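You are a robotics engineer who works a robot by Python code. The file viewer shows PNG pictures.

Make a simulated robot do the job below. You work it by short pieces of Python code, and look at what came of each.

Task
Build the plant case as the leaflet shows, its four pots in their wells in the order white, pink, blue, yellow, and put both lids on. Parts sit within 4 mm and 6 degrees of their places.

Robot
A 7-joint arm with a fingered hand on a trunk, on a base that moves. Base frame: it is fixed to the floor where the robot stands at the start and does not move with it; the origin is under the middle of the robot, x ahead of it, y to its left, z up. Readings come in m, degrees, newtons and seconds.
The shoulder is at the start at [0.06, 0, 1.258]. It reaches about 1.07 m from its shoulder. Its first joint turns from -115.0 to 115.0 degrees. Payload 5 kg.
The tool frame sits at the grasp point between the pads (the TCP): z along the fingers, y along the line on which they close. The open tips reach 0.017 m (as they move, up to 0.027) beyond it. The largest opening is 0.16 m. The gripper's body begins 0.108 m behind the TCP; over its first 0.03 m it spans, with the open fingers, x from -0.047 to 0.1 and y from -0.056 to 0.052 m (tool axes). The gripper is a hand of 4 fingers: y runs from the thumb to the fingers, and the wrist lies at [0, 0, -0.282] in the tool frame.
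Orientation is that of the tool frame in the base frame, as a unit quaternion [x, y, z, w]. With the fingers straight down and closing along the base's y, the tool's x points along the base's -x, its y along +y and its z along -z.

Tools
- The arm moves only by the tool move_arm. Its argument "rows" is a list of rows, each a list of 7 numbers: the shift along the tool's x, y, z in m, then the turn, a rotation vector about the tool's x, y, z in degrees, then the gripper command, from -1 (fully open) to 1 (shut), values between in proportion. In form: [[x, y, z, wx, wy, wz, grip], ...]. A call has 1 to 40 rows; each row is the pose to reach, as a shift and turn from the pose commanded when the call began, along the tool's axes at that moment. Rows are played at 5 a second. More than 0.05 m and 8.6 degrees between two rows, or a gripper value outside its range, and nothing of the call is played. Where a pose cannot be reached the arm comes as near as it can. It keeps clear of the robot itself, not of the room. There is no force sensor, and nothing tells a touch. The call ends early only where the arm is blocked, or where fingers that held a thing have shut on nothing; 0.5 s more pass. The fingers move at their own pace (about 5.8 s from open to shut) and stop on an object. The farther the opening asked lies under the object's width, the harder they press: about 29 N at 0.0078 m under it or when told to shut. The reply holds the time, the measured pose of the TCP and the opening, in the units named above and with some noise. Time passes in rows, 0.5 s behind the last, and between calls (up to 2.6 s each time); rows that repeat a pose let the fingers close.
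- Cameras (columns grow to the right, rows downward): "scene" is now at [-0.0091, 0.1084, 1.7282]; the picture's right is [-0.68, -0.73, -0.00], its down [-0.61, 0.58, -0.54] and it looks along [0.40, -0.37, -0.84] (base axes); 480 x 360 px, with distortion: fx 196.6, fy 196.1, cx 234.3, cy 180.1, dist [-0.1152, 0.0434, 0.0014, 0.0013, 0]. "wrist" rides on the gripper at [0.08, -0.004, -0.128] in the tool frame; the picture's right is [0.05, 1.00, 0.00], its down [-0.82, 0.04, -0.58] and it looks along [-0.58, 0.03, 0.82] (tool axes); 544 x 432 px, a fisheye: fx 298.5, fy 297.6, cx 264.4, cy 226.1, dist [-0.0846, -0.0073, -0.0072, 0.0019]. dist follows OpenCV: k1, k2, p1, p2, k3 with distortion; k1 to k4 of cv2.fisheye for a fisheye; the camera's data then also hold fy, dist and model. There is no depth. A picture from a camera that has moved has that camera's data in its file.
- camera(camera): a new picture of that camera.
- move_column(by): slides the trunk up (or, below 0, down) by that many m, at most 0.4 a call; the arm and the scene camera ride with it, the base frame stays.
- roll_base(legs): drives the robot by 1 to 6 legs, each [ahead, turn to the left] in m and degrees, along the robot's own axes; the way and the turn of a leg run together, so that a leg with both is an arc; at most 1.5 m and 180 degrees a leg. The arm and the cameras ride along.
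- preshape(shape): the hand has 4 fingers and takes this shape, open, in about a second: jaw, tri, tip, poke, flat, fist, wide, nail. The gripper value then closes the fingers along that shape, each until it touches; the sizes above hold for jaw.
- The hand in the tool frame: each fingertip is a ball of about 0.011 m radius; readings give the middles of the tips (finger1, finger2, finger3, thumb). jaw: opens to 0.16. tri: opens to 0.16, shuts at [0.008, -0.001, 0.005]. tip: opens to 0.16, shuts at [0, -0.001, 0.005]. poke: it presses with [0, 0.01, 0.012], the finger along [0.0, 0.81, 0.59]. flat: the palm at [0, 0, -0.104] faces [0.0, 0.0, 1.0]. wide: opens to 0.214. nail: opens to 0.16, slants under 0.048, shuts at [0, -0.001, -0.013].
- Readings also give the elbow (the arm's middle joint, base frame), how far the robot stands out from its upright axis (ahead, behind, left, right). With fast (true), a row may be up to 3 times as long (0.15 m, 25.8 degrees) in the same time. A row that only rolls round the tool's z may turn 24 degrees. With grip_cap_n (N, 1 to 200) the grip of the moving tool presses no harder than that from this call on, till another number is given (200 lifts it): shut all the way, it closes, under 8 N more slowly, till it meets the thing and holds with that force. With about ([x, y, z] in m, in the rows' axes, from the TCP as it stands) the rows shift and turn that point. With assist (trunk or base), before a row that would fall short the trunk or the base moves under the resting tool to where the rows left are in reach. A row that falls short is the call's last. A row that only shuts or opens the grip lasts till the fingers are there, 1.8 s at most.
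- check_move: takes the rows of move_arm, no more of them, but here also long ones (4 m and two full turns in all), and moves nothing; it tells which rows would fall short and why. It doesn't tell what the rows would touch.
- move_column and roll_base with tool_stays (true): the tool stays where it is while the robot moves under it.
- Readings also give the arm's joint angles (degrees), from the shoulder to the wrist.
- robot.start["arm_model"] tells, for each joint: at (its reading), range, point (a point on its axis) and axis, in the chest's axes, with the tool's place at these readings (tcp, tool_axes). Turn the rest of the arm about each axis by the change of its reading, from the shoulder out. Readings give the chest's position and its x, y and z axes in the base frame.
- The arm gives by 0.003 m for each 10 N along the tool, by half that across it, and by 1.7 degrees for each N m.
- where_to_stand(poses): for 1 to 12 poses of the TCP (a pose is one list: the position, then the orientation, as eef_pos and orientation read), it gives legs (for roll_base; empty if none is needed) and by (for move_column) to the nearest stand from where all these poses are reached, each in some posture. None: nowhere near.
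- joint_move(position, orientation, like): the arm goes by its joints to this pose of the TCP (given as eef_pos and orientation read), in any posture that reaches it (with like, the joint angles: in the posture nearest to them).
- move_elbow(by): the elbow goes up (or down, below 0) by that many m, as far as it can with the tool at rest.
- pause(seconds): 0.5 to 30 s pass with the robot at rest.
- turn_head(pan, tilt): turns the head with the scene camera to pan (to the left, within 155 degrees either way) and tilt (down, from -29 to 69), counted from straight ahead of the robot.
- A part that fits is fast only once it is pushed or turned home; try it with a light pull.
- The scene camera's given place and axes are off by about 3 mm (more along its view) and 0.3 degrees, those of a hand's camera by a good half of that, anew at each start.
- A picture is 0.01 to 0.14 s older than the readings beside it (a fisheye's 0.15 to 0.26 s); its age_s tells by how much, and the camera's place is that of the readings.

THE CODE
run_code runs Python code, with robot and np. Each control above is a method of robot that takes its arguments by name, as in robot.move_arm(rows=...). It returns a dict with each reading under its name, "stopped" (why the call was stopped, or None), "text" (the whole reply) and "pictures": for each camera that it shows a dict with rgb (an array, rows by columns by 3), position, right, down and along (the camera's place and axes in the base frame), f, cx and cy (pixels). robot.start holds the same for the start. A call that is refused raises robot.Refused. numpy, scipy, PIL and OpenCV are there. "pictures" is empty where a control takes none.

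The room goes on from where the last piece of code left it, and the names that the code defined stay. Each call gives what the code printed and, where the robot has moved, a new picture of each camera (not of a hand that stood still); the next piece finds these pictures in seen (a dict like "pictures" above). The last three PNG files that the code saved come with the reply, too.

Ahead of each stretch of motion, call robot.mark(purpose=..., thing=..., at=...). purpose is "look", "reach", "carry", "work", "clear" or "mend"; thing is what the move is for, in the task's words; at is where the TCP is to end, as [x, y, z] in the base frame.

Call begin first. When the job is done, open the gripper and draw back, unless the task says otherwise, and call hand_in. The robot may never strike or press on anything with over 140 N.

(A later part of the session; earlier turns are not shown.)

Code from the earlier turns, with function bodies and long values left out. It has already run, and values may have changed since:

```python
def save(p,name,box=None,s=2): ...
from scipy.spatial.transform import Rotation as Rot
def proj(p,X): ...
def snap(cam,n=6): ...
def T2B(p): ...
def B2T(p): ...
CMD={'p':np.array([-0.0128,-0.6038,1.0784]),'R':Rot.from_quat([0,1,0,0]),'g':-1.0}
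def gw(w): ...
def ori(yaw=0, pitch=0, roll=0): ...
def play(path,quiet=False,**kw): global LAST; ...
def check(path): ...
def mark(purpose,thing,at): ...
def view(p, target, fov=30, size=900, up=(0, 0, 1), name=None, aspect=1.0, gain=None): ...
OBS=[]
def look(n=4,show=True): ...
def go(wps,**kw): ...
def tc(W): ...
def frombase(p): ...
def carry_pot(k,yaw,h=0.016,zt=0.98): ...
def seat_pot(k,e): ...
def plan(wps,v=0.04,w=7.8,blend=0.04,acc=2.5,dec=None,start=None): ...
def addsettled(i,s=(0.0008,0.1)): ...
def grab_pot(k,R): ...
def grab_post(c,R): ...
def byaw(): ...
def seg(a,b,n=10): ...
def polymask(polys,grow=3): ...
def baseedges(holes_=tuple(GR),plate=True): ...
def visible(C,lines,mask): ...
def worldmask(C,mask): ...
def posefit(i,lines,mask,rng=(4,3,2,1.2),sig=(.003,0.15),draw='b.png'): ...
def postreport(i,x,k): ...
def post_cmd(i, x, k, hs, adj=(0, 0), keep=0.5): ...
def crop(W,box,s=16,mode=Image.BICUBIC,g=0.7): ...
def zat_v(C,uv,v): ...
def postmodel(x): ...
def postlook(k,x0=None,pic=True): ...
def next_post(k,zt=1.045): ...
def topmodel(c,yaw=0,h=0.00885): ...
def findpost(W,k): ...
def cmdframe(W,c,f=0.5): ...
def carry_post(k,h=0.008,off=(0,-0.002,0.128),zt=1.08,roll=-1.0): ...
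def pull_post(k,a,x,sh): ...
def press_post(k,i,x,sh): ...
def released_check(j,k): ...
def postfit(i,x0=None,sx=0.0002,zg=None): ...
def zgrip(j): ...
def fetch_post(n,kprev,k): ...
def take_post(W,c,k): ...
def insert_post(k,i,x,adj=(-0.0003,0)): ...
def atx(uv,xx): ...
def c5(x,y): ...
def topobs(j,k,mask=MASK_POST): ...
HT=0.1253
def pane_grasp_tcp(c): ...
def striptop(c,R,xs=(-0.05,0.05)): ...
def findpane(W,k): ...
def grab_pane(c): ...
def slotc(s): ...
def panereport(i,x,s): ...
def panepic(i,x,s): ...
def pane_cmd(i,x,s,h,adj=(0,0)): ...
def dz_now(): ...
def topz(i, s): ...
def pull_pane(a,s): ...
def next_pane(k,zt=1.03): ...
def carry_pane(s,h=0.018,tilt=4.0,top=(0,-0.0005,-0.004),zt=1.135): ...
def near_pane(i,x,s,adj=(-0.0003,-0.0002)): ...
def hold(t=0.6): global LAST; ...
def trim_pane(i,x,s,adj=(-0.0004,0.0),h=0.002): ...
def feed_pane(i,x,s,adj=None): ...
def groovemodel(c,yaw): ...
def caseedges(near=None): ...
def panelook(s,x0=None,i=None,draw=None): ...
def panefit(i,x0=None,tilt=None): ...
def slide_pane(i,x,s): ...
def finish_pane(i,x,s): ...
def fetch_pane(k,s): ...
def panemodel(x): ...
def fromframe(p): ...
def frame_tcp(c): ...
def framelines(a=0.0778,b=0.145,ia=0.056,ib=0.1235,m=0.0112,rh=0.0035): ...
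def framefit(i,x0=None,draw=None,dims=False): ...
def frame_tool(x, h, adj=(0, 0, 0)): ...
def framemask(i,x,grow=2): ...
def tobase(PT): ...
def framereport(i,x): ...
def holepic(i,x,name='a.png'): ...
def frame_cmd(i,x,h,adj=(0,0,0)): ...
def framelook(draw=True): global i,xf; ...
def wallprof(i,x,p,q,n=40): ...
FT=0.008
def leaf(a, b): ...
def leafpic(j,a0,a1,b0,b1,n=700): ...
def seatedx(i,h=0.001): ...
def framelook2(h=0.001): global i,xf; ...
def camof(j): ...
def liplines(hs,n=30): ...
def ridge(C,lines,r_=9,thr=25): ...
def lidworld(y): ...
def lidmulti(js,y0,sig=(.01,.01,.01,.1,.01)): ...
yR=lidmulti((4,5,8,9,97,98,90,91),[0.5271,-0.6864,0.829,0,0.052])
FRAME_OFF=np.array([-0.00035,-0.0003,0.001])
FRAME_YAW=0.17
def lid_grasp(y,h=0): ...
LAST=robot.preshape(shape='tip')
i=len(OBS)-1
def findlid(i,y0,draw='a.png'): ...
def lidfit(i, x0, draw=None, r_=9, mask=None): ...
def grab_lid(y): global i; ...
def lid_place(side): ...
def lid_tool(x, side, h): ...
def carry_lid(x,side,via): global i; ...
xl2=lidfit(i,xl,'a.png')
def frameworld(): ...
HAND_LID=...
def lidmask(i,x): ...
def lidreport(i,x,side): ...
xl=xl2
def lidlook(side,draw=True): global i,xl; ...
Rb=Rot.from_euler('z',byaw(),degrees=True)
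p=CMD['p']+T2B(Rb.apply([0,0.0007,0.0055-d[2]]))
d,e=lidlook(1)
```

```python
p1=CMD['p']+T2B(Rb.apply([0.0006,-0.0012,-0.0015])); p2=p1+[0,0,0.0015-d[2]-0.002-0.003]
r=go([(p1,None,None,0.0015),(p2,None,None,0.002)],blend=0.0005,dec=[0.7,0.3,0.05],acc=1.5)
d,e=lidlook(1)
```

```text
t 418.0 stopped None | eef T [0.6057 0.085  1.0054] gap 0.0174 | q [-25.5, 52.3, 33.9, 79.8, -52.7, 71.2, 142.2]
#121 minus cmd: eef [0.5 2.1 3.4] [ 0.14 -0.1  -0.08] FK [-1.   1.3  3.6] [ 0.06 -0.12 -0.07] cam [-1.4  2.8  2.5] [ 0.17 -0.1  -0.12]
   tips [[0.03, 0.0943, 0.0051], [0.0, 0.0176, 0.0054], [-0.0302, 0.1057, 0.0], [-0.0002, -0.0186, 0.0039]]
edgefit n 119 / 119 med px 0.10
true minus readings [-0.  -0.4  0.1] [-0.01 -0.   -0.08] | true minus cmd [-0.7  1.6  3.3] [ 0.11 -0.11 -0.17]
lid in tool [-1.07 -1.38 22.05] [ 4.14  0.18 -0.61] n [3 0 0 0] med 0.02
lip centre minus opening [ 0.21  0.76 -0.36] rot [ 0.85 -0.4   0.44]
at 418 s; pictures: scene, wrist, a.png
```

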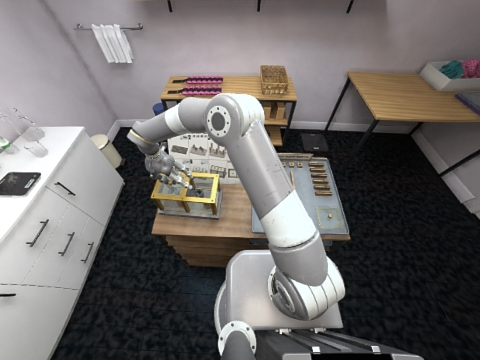

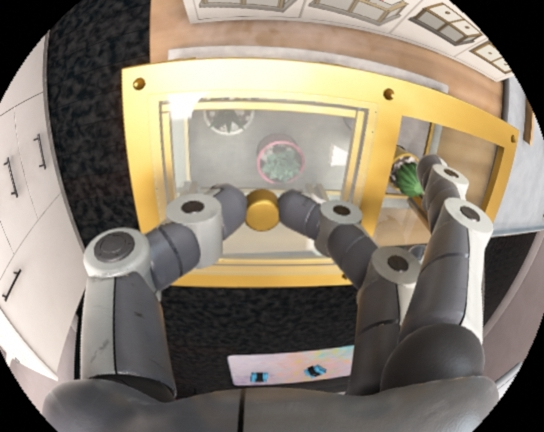

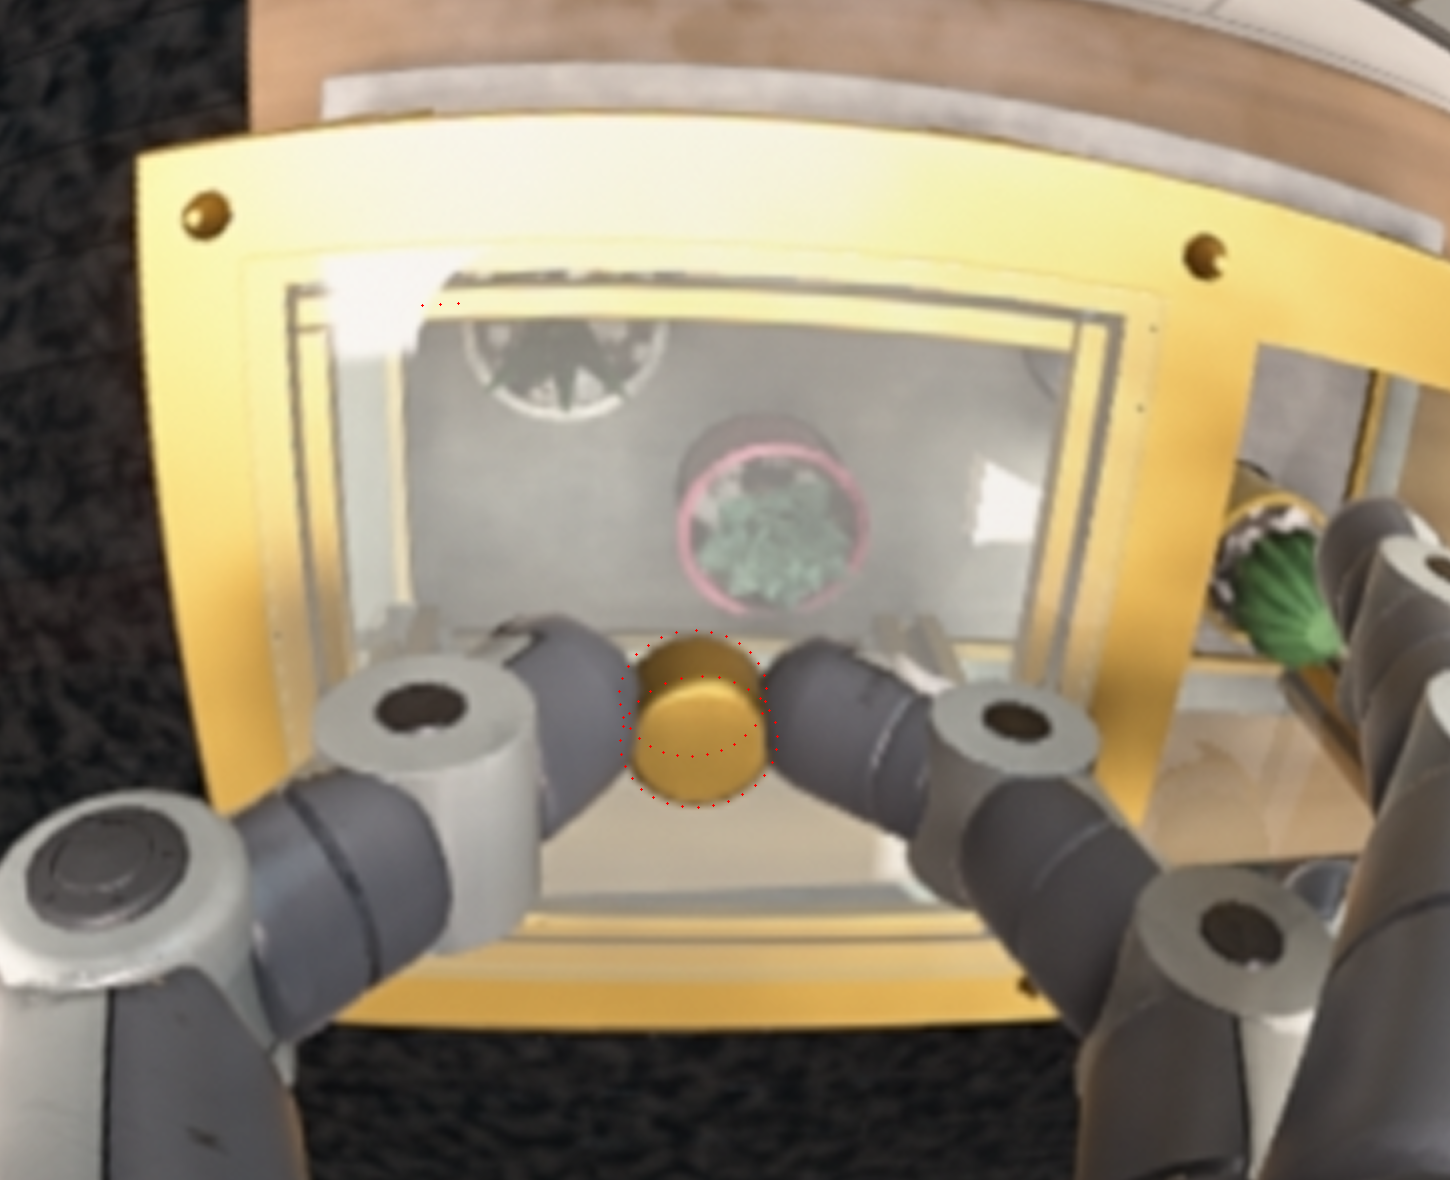

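```python
def release_lid():
    dz=(OBS[i]['true'][0]-OBS[i]['cmd'][0])[2]+0.0016
    p=CMD['p']+[0,0,dz]; mark('clear','lid',p+[0,0,0.05])
    path=plan([(p,None,None,0.0025)],dec=[0.6],acc=1.2); path.append((p,CMD['R'],gw(0.036))); play(path,quiet=True)
release_lid()
pg,Rg=lid_grasp(yR); ph,_=lid_grasp(yR,0.030)
path=plan([(CMD['p']+[0,0,0.06],None,None,0.015),(T2B([0.55,-0.30,1.06]),None,None,0.04),(T2B([0.53,-0.68,0.99]),Rg,None,0.04),(ph,None,None,0.02)],blend=[0.03,0.08,0.05],dec=[0.7,0.45,0.25,0.1,0.02],acc=2.5)
ch=check(path); print(ch,len(path))
if ch.startswith('every'):
    mark('reach','lid',pg); play(path)
    W=look(); i=len(OBS)-1; y2=findlid(i,yR)
```

```text
every row is in reach
fingertips at the last pose, as now bent (base frame): [[0.254, -0.949, 0.905], [0.257, -0.85, 0.881], [0.197, -0.93, 0.906], [0.277, -0.792, 0.881]] 33
t 427.0 stopped None | eef T [ 0.5308 -0.683   0.8846] gap 0.0359 | q [55.4, 42.5, 16.5, 119.5, -45.5, 25.0, 78.7]
#122 minus cmd: eef [ 2.4  2.9 -0.7] [-0.24 -0.08  0.22] FK [0.3 1.2 0.5] [-0.17  0.06  0.12] cam [-0.4  1.1  0.8] [-0.09  0.03  0.07]
   tips [[0.0301, 0.1232, -0.0135], [0.0004, 0.0293, 0.0069], [-0.0301, 0.1236, -0.0137], [0.001, -0.031, 0.0039]]
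[98] [ 0.5276 -0.6876  0.83  ] yaw 0.59 hs 52.2 med 0.04
at 427 s; pictures: scene, wrist, a.png
```

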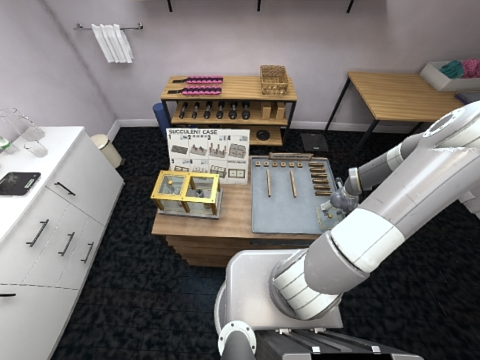

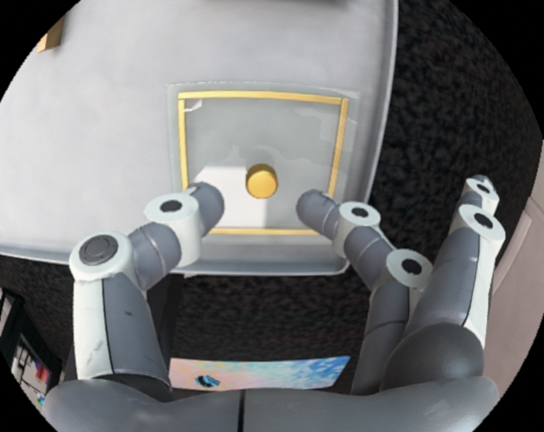

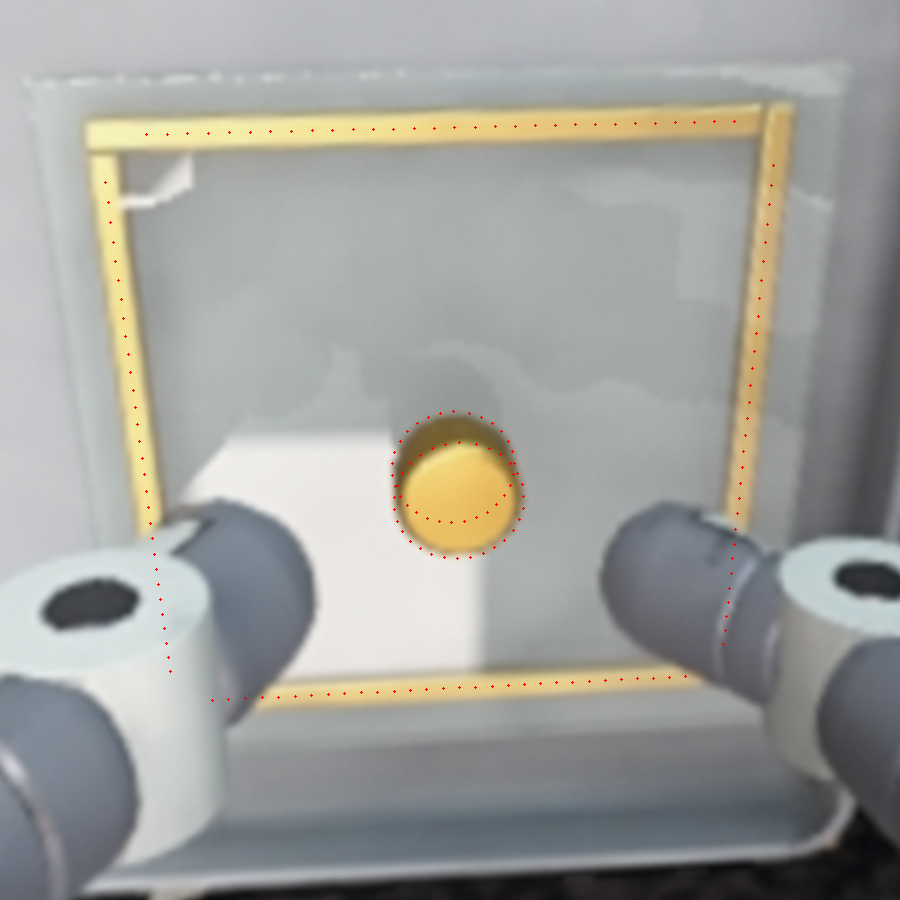

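```python
y2[:3]=[0.5276,-0.6871,0.8308]
xl=grab_lid(y2)
```

```text
t 429.6 stopped None | eef T [ 0.5272 -0.6876  0.8537] gap 0.0202 | q [53.0, 46.6, 13.1, 118.0, -46.2, 21.2, 81.1]
#123 minus cmd: eef [-0.4 -0.3 -1.1] [-0.24 -0.08  0.22] FK [-1.1 -1.  -0.8] [-0.15  0.13  0.16] cam [-1.4 -1.  -1.8] [-0.08  0.07  0.04]
   tips [[0.0307, 0.1072, -0.0016], [-0.0001, 0.0163, 0.0038], [-0.0308, 0.1077, -0.0018], [-0.0005, -0.0197, 0.0035]]
expected [-0.  -1.5 24. ] [ 3.   0.  -0.1]
lid in tool [ 0.57 -2.65 22.12] [ 3.91 -0.1   0.28] n [40 31 22 23] med 0.04
at 430 s; pictures: scene, wrist, a.png
```

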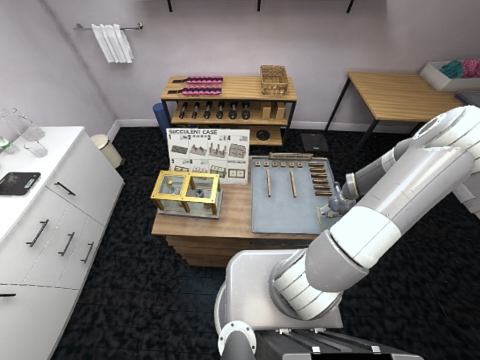

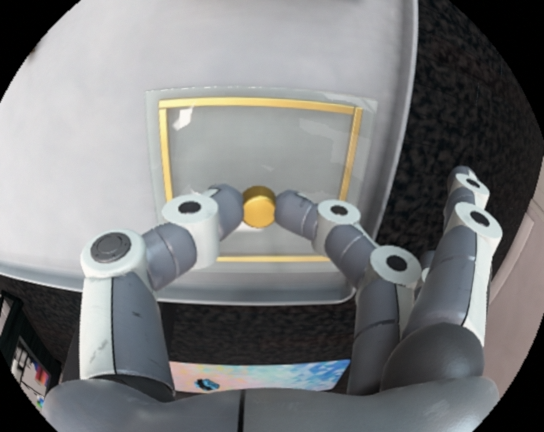

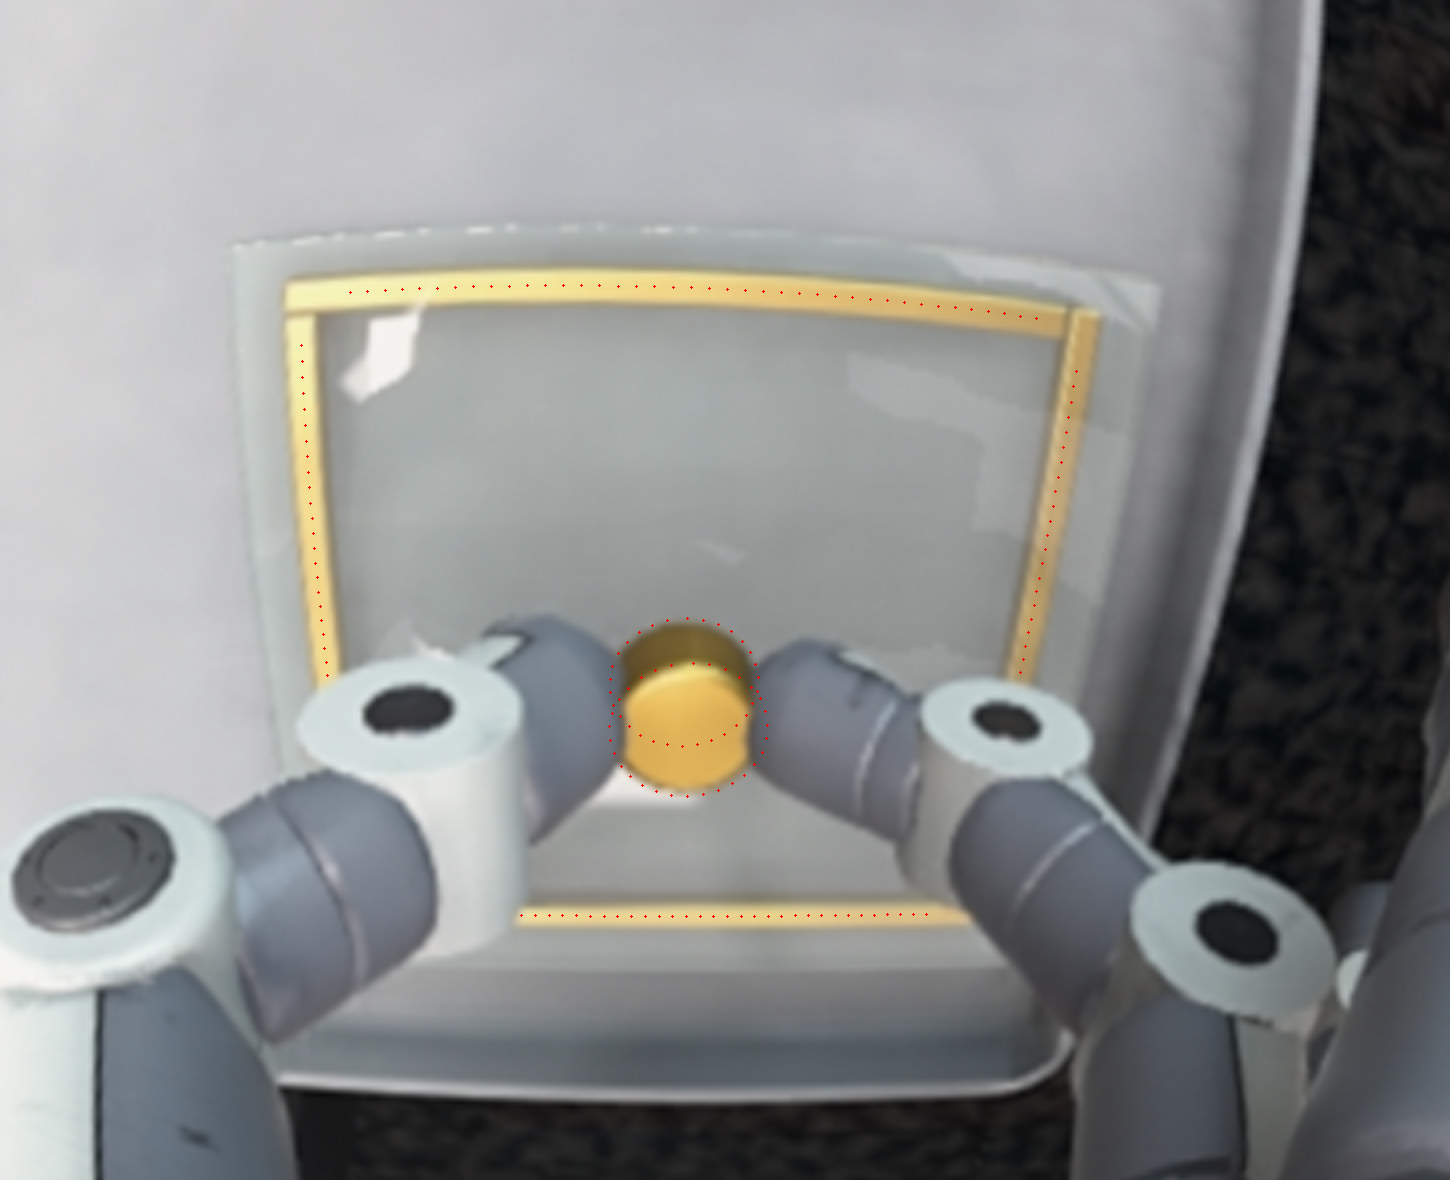

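```python
xl0=xl.copy()
carry_lid(xl,-1,[0.54,-0.645,1.03])
xl=lidfit(i,xl0,'a.png')
posefit(i,frameworld(),lidmask(i,xl),sig=(.003,0.08),draw='b.png'); d,e=lidreport(i,xl,-1)
```

```text
t 435.9 stopped None | eef T [ 0.5955 -0.0509  1.034 ] gap 0.0202 | q [-9.9, 38.2, 37.1, 102.3, -48.6, 62.4, 139.9]
#124 minus cmd: eef [-0.2  0.7 -1.8] [-0.15 -0.11  0.22] FK [-1.6 -0.4 -2.6] [-0.35 -0.03  0.11] cam [-1.4  1.2 -2.2] [-0.19 -0.03  0.02]
   tips [[0.0297, 0.0935, 0.0054], [-0.0001, 0.0163, 0.0038], [-0.0304, 0.0952, 0.004], [-0.0005, -0.0197, 0.0035]]
lid in tool [ 0.96 -2.33 21.53] [ 4.83 -0.16  0.78] n [32  2  5  0] med 0.07
edgefit n 128 / 151 med px 0.20
true minus readings [0.3 0.1 0.9] [-0.03 -0.03  0.  ] | true minus cmd [-0.7  0.6 -1.3] [-0.26 -0.09  0.12]
lip centre minus opening [-0.34  0.22 29.33] rot [ 0.66 -0.09 -0.38]
at 436 s; pictures: scene, wrist, a.png, b.png
```

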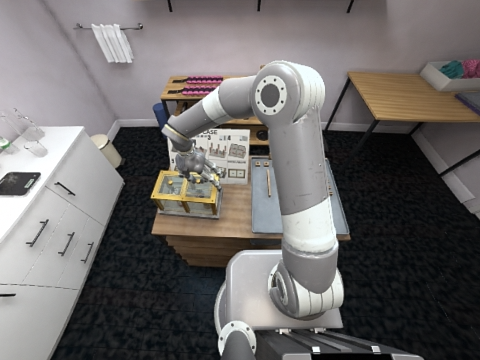

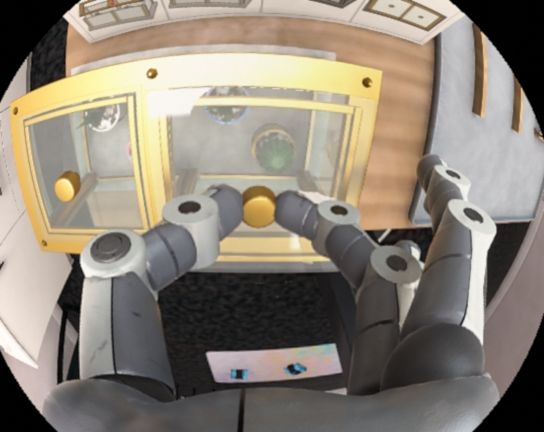

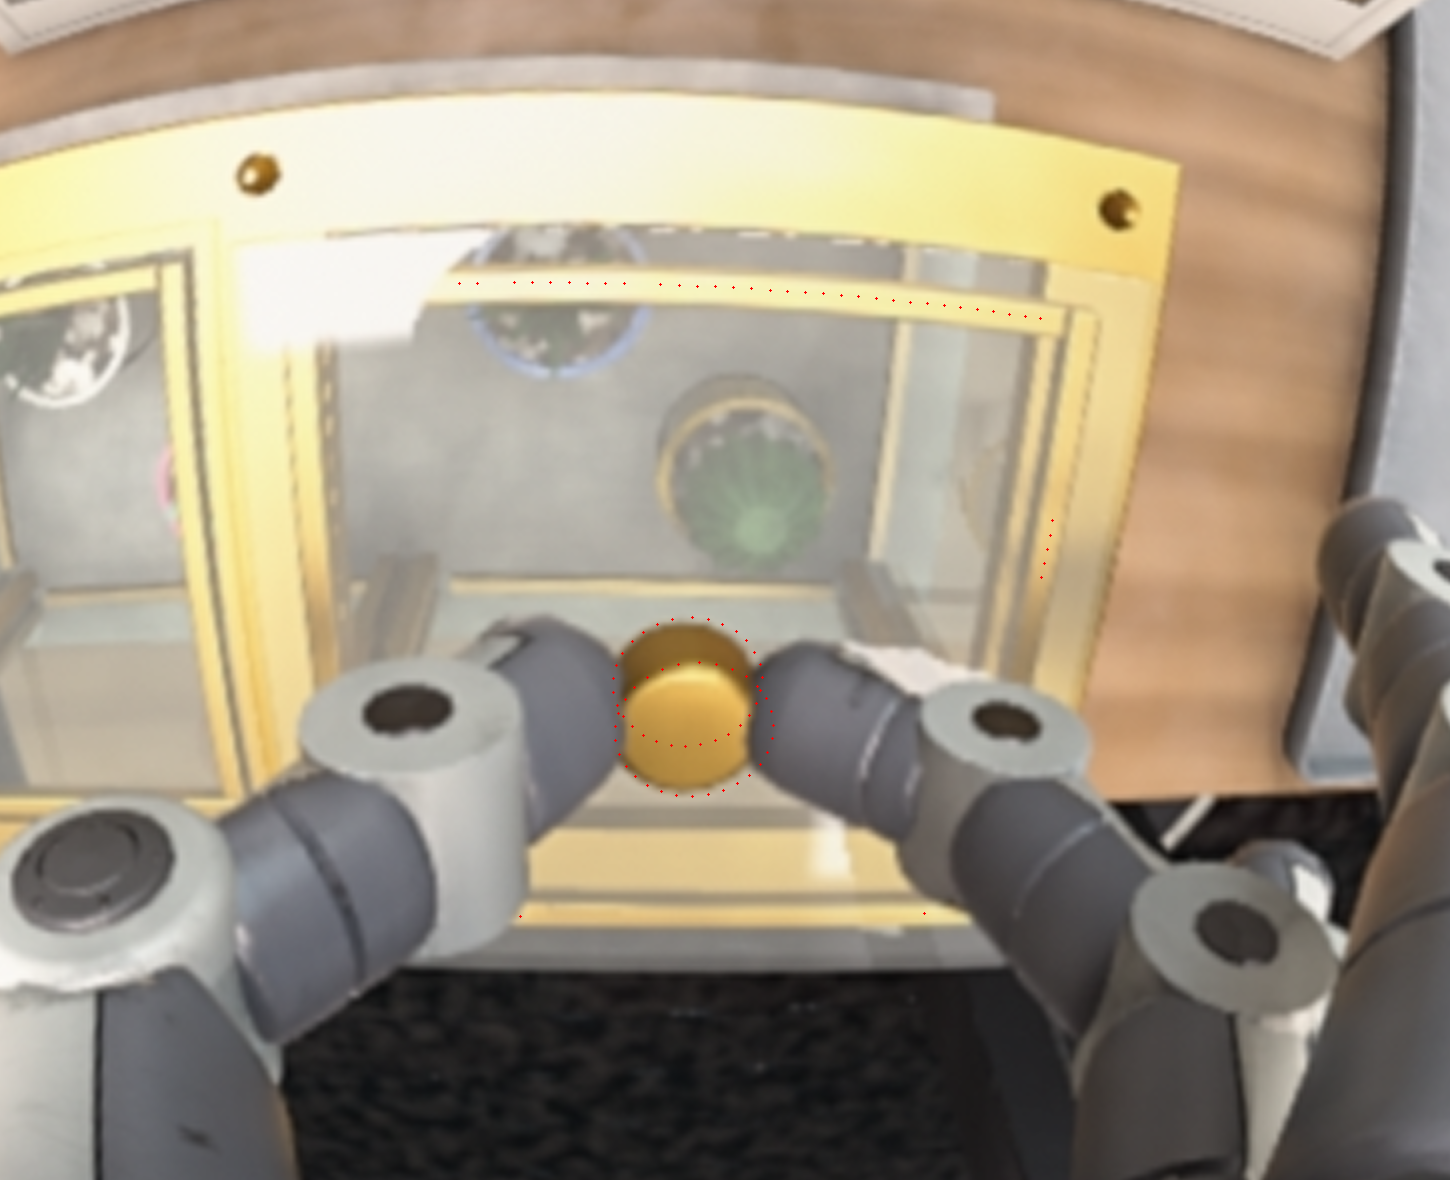

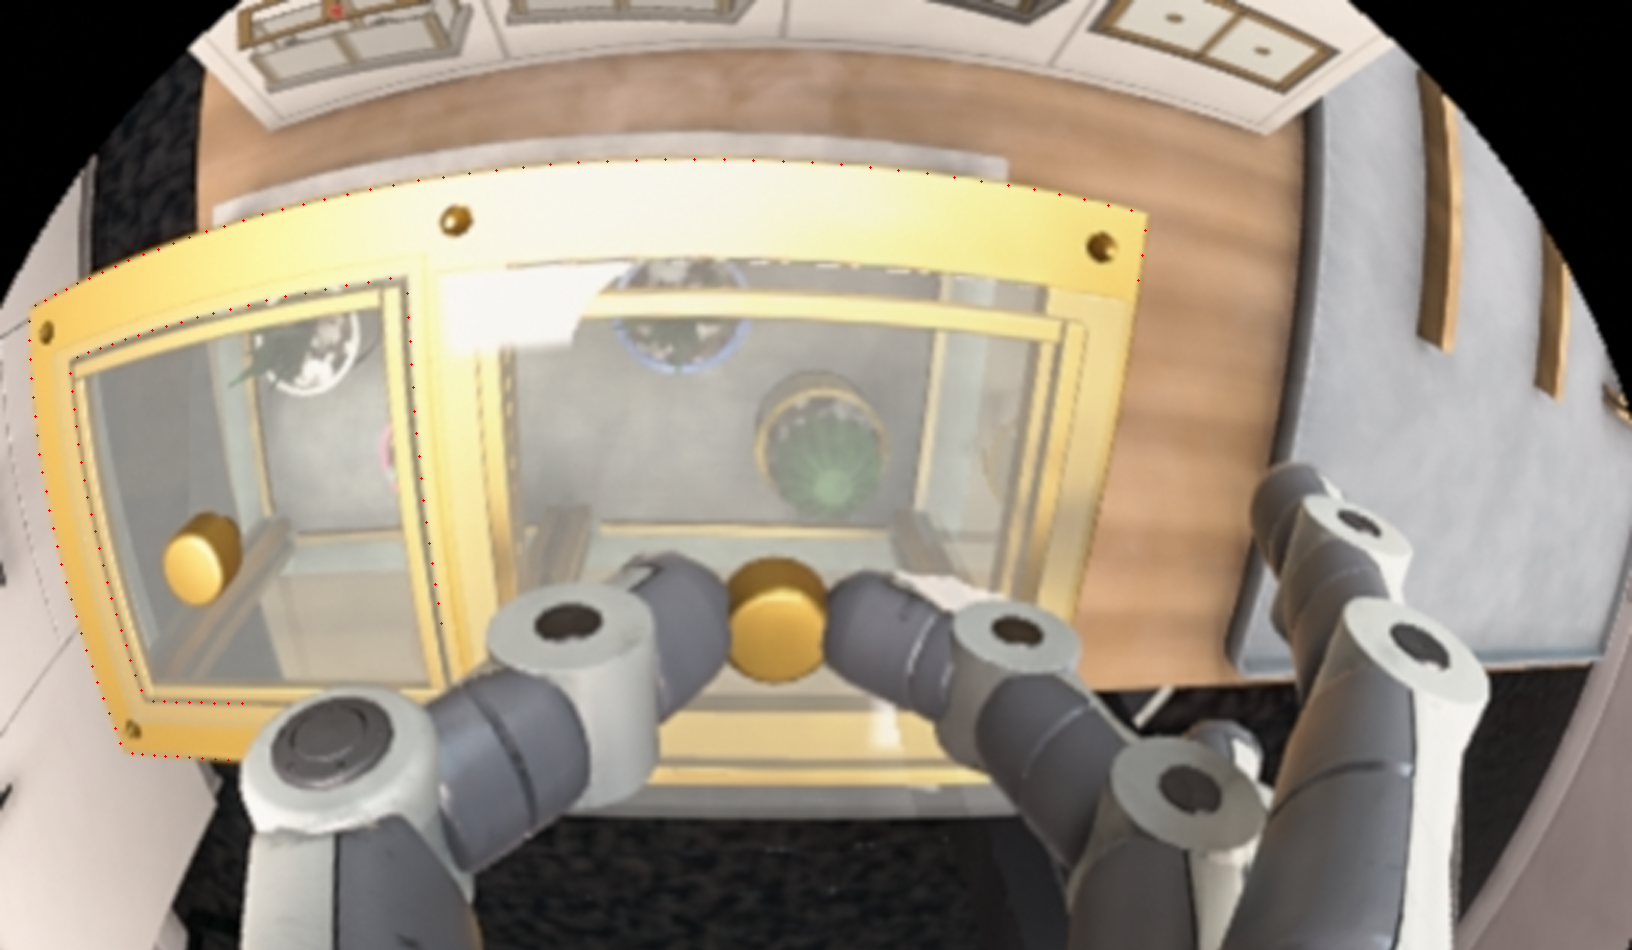

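```python
xl=xl0.copy(); xl[0]=0.0008; xl[5]=np.radians(0.5)
d,e=lidreport(i,xl,-1)
p=CMD['p']+T2B(Rb.apply([0.0004,-0.0007,0.0055-d[2]]))
r=go([(p,None,None,0.008)],dec=[0.7,0.45,0.25,0.1,0.02],acc=2)
def lidlook2(side):
    global i
    W=look(); i=len(OBS)-1
    posefit(i,frameworld(),lidmask(i,xl),sig=(.003,0.08),draw=None)
    save(W,'a.png',(87,30,450,325),4); return lidreport(i,xl,side)
d,e=lidlook2(-1)
```

```text
lip centre minus opening [-0.5   0.5  28.72] rot [-0.26 -0.09 -0.1 ]
t 437.4 stopped None | eef T [ 0.5951 -0.0511  1.0121] gap 0.0202 | q [-10.9, 40.1, 35.7, 102.7, -49.1, 59.7, 141.8]
#125 minus cmd: eef [-1.   1.2 -0.5] [-0.15 -0.11  0.22] FK [-2.1  0.3 -1.3] [-0.3  -0.02  0.07] cam [-0.2  0.2 -0. ] [-0.23 -0.1   0.1 ]
   tips [[0.0297, 0.0935, 0.0054], [-0.0001, 0.0163, 0.0038], [-0.0304, 0.0952, 0.004], [-0.0005, -0.0197, 0.0035]]
edgefit n 132 / 148 med px 0.21
true minus readings [-0.8 -0.5 -0.1] [ 0.55 -0.81 -0.14] | true minus cmd [-2.   0.1 -0.7] [ 0.33 -0.89 -0.01]
lip centre minus opening [-1.   -0.51  6.15] rot [ 0.33 -0.89 -0.23]
at 437 s; pictures: scene, wrist, a.png
```

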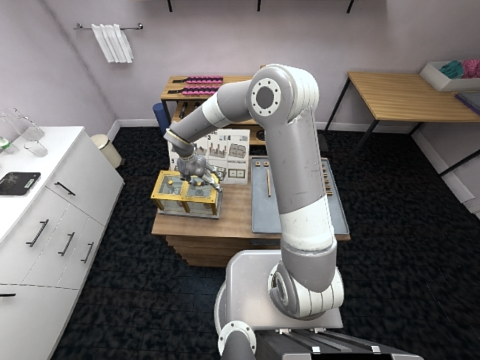

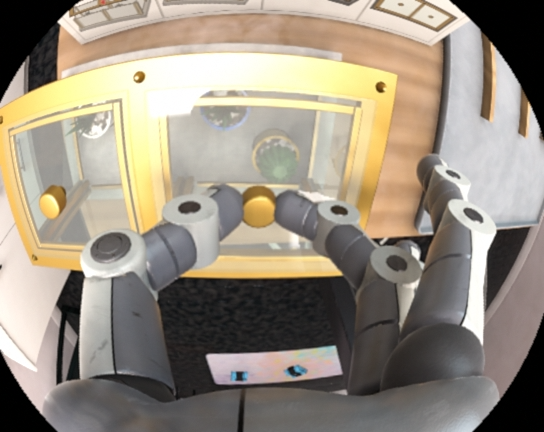

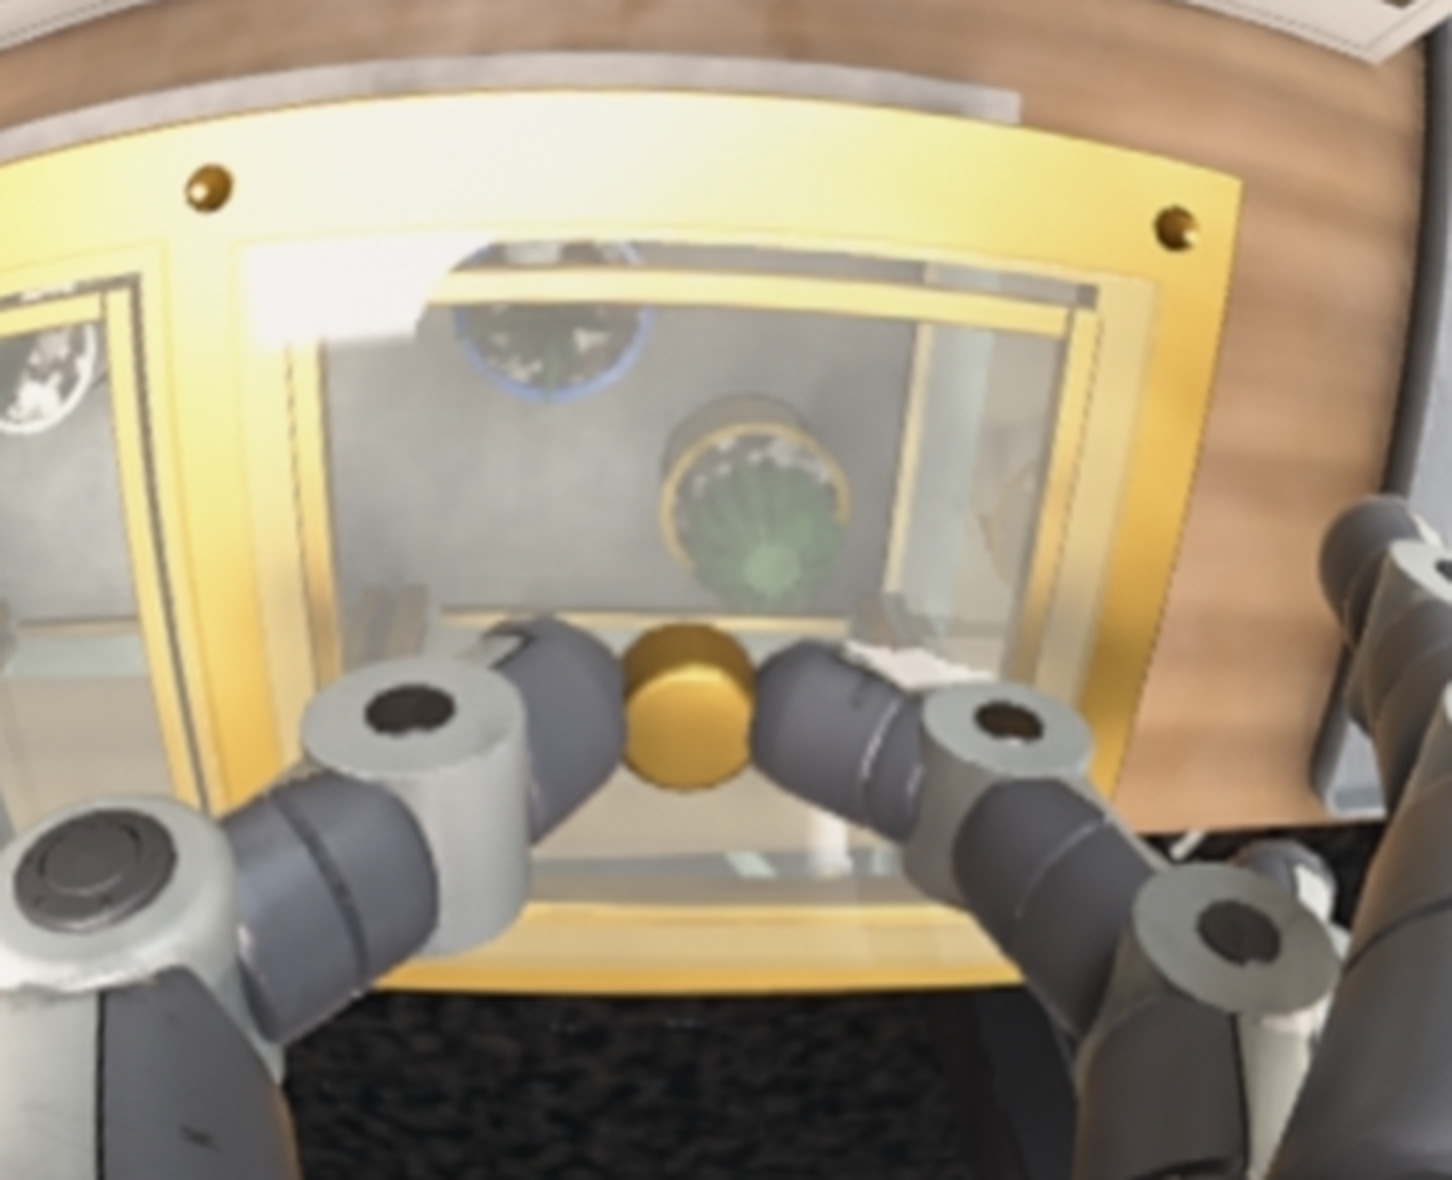

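```python
def frameouter():
    L=frameworld(); return [L[0],L[1],L[2],L[7]]
posefit(i,frameouter(),lidmask(i,xl),sig=(.003,0.08),draw=None); d,e=lidreport(i,xl,-1)
assert np.abs(d[:2]).max()<0.002
p1=CMD['p']+T2B(Rb.apply([-0.8*d[0],-0.8*d[1]-0.0003,-0.0015])); p2=p1+[0,0,0.0015-d[2]-0.0045]
r=go([(p1,None,None,0.0015),(p2,None,None,0.002)],blend=0.0005,dec=[0.7,0.3,0.05],acc=1.5)
W=look(); i=len(OBS)-1
posefit(i,frameouter(),lidmask(i,xl),sig=(.003,0.08),draw=None); d,e=lidreport(i,xl,-1)
save(W,'a.png',(87,30,450,325),4)
```

```text
edgefit n 80 / 84 med px 0.22
true minus readings [-0.4 -0.1  0.3] [ 0.02  0.02 -0.09] | true minus cmd [-1.5  0.5 -0.3] [-0.21 -0.06  0.04]
lip centre minus opening [-0.89 -0.39  6.5 ] rot [-0.21 -0.07 -0.18]
t 439.3 stopped None | eef T [ 0.5973 -0.0519  1.0046] gap 0.0205 | q [-11.1, 40.8, 35.2, 102.7, -49.3, 58.6, 142.3]
#126 minus cmd: eef [0.6 0.5 3. ] [-0.01 -0.21  0.11] FK [0.2 0.6 3.2] [-0.07 -0.19  0.12] cam [-0.5 -0.9  4.7] [ 0.06 -0.14  0.04]
   tips [[0.0297, 0.0935, 0.0054], [-0.0001, 0.0163, 0.0038], [-0.0304, 0.0952, 0.004], [-0.0007, -0.0202, 0.0017]]
edgefit n 77 / 83 med px 0.20
true minus readings [-0.3 -0.1 -0.2] [ 0.02  0.01 -0.12] | true minus cmd [-0.2 -0.1  3.4] [ 0.01 -0.17 -0.03]
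lip centre minus opening [ 1.2  -0.75 -0.82] rot [ 0.01 -0.17 -0.25]
at 439 s; pictures: scene, wrist, a.png
```

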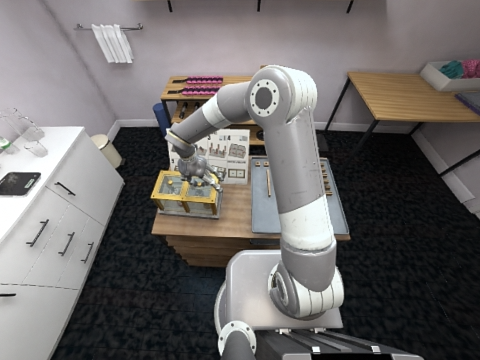

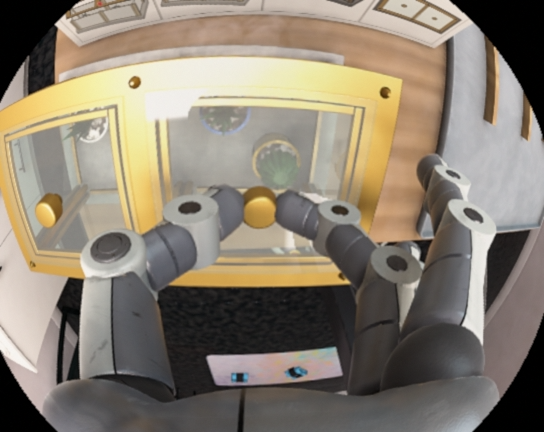

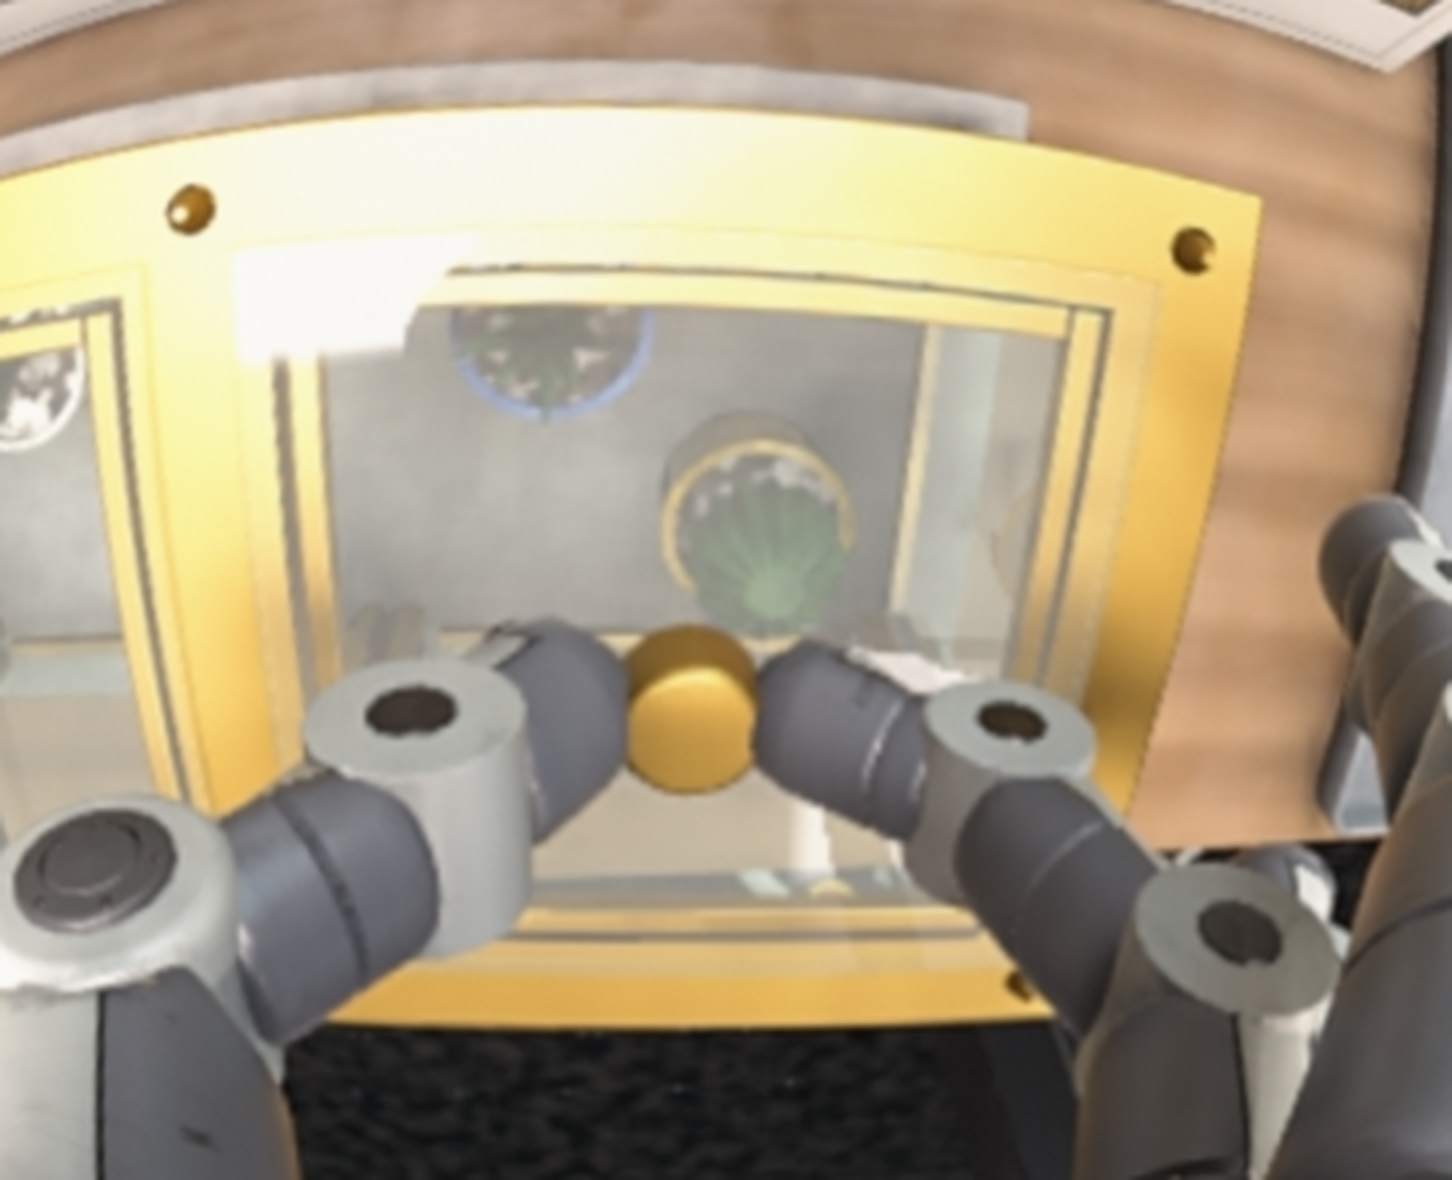

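```python
pe=T2B([0.585,-0.23,1.14])
mark('clear','lid',pe)
p=CMD['p']+[0,0,0.004]
path=plan([(p,None,None,0.0025)],dec=[0.6],acc=1.2); path.append((p,CMD['R'],gw(0.036))); play(path,quiet=True)
r=go([(p+[0,0,0.075],None,gw(0.075),0.011),(pe,None,-1.0,0.016)],blend=0.035,dec=[0.7,0.45,0.25,0.1,0.02],acc=2.5)
W=look(); i=len(OBS)-1
print(LAST['text'])
save(W,'a.png',None,2.5)
S=snap('scene',8); view(S,T2B(frombase([0,0,0.07])),fov=24,size=900,aspect=1.3,name='b.png'); save(S,'c.png',None,3)
```

```text
t 446.3 stopped None | eef T [ 0.5849 -0.2287  1.1398] gap 0.1592 | q [16.2, 13.8, 41.9, 117.5, -33.2, 64.6, 111.3]
#127 minus cmd: eef [-0.1  1.3 -0.2] [-0.13 -0.23  0.22] FK [-1.5  1.2  0.1] [-0.21 -0.    0.18] cam [-2.4  0.5  0.3] [-0.2   0.01  0.11]
   tips [[0.0302, 0.1253, -0.0144], [0.0001, 0.0899, 0.0063], [-0.0304, 0.1259, -0.0155], [-0.0003, -0.093, 0.004]]
t: 446.3
eef_pos: [0.4736, -0.4125, 1.1398]
orientation: [0.981, -0.192, -0.004, 0.035]
finger_gap: 0.1592
shape: tip
fingertips: [[0.0302, 0.1253, -0.0144], [0.0001, 0.0899, 0.0063], [-0.0304, 0.1259, -0.0155], [-0.0003, -0.093, 0.004]]
joint angles: [16.2, 13.8, 41.9, 117.5, -33.2, 64.6, 111.3]
elbow: [0.1511, -0.4678, 1.6292]
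joints allow a turn about the tool's z of: [60.0, -300.0]
trunk travel left (down, up): [-0.868, 0.122]
robot x, y, heading: [-0.0191, -0.4073, -17.6]
stands out: [0.58, 0.302, 0.345, 0.345]
chest position: [-0.0207, -0.4048, 1.2598]
chest axes: [[0.9528, -0.3035, 0.0], [0.3035, 0.9528, -0.0001], [0.0001, 0.0001, 1.0]]
head pan, tilt: [0.0, 54.9]
at 446 s; pictures: scene, wrist, a.png, b.png, c.png
```

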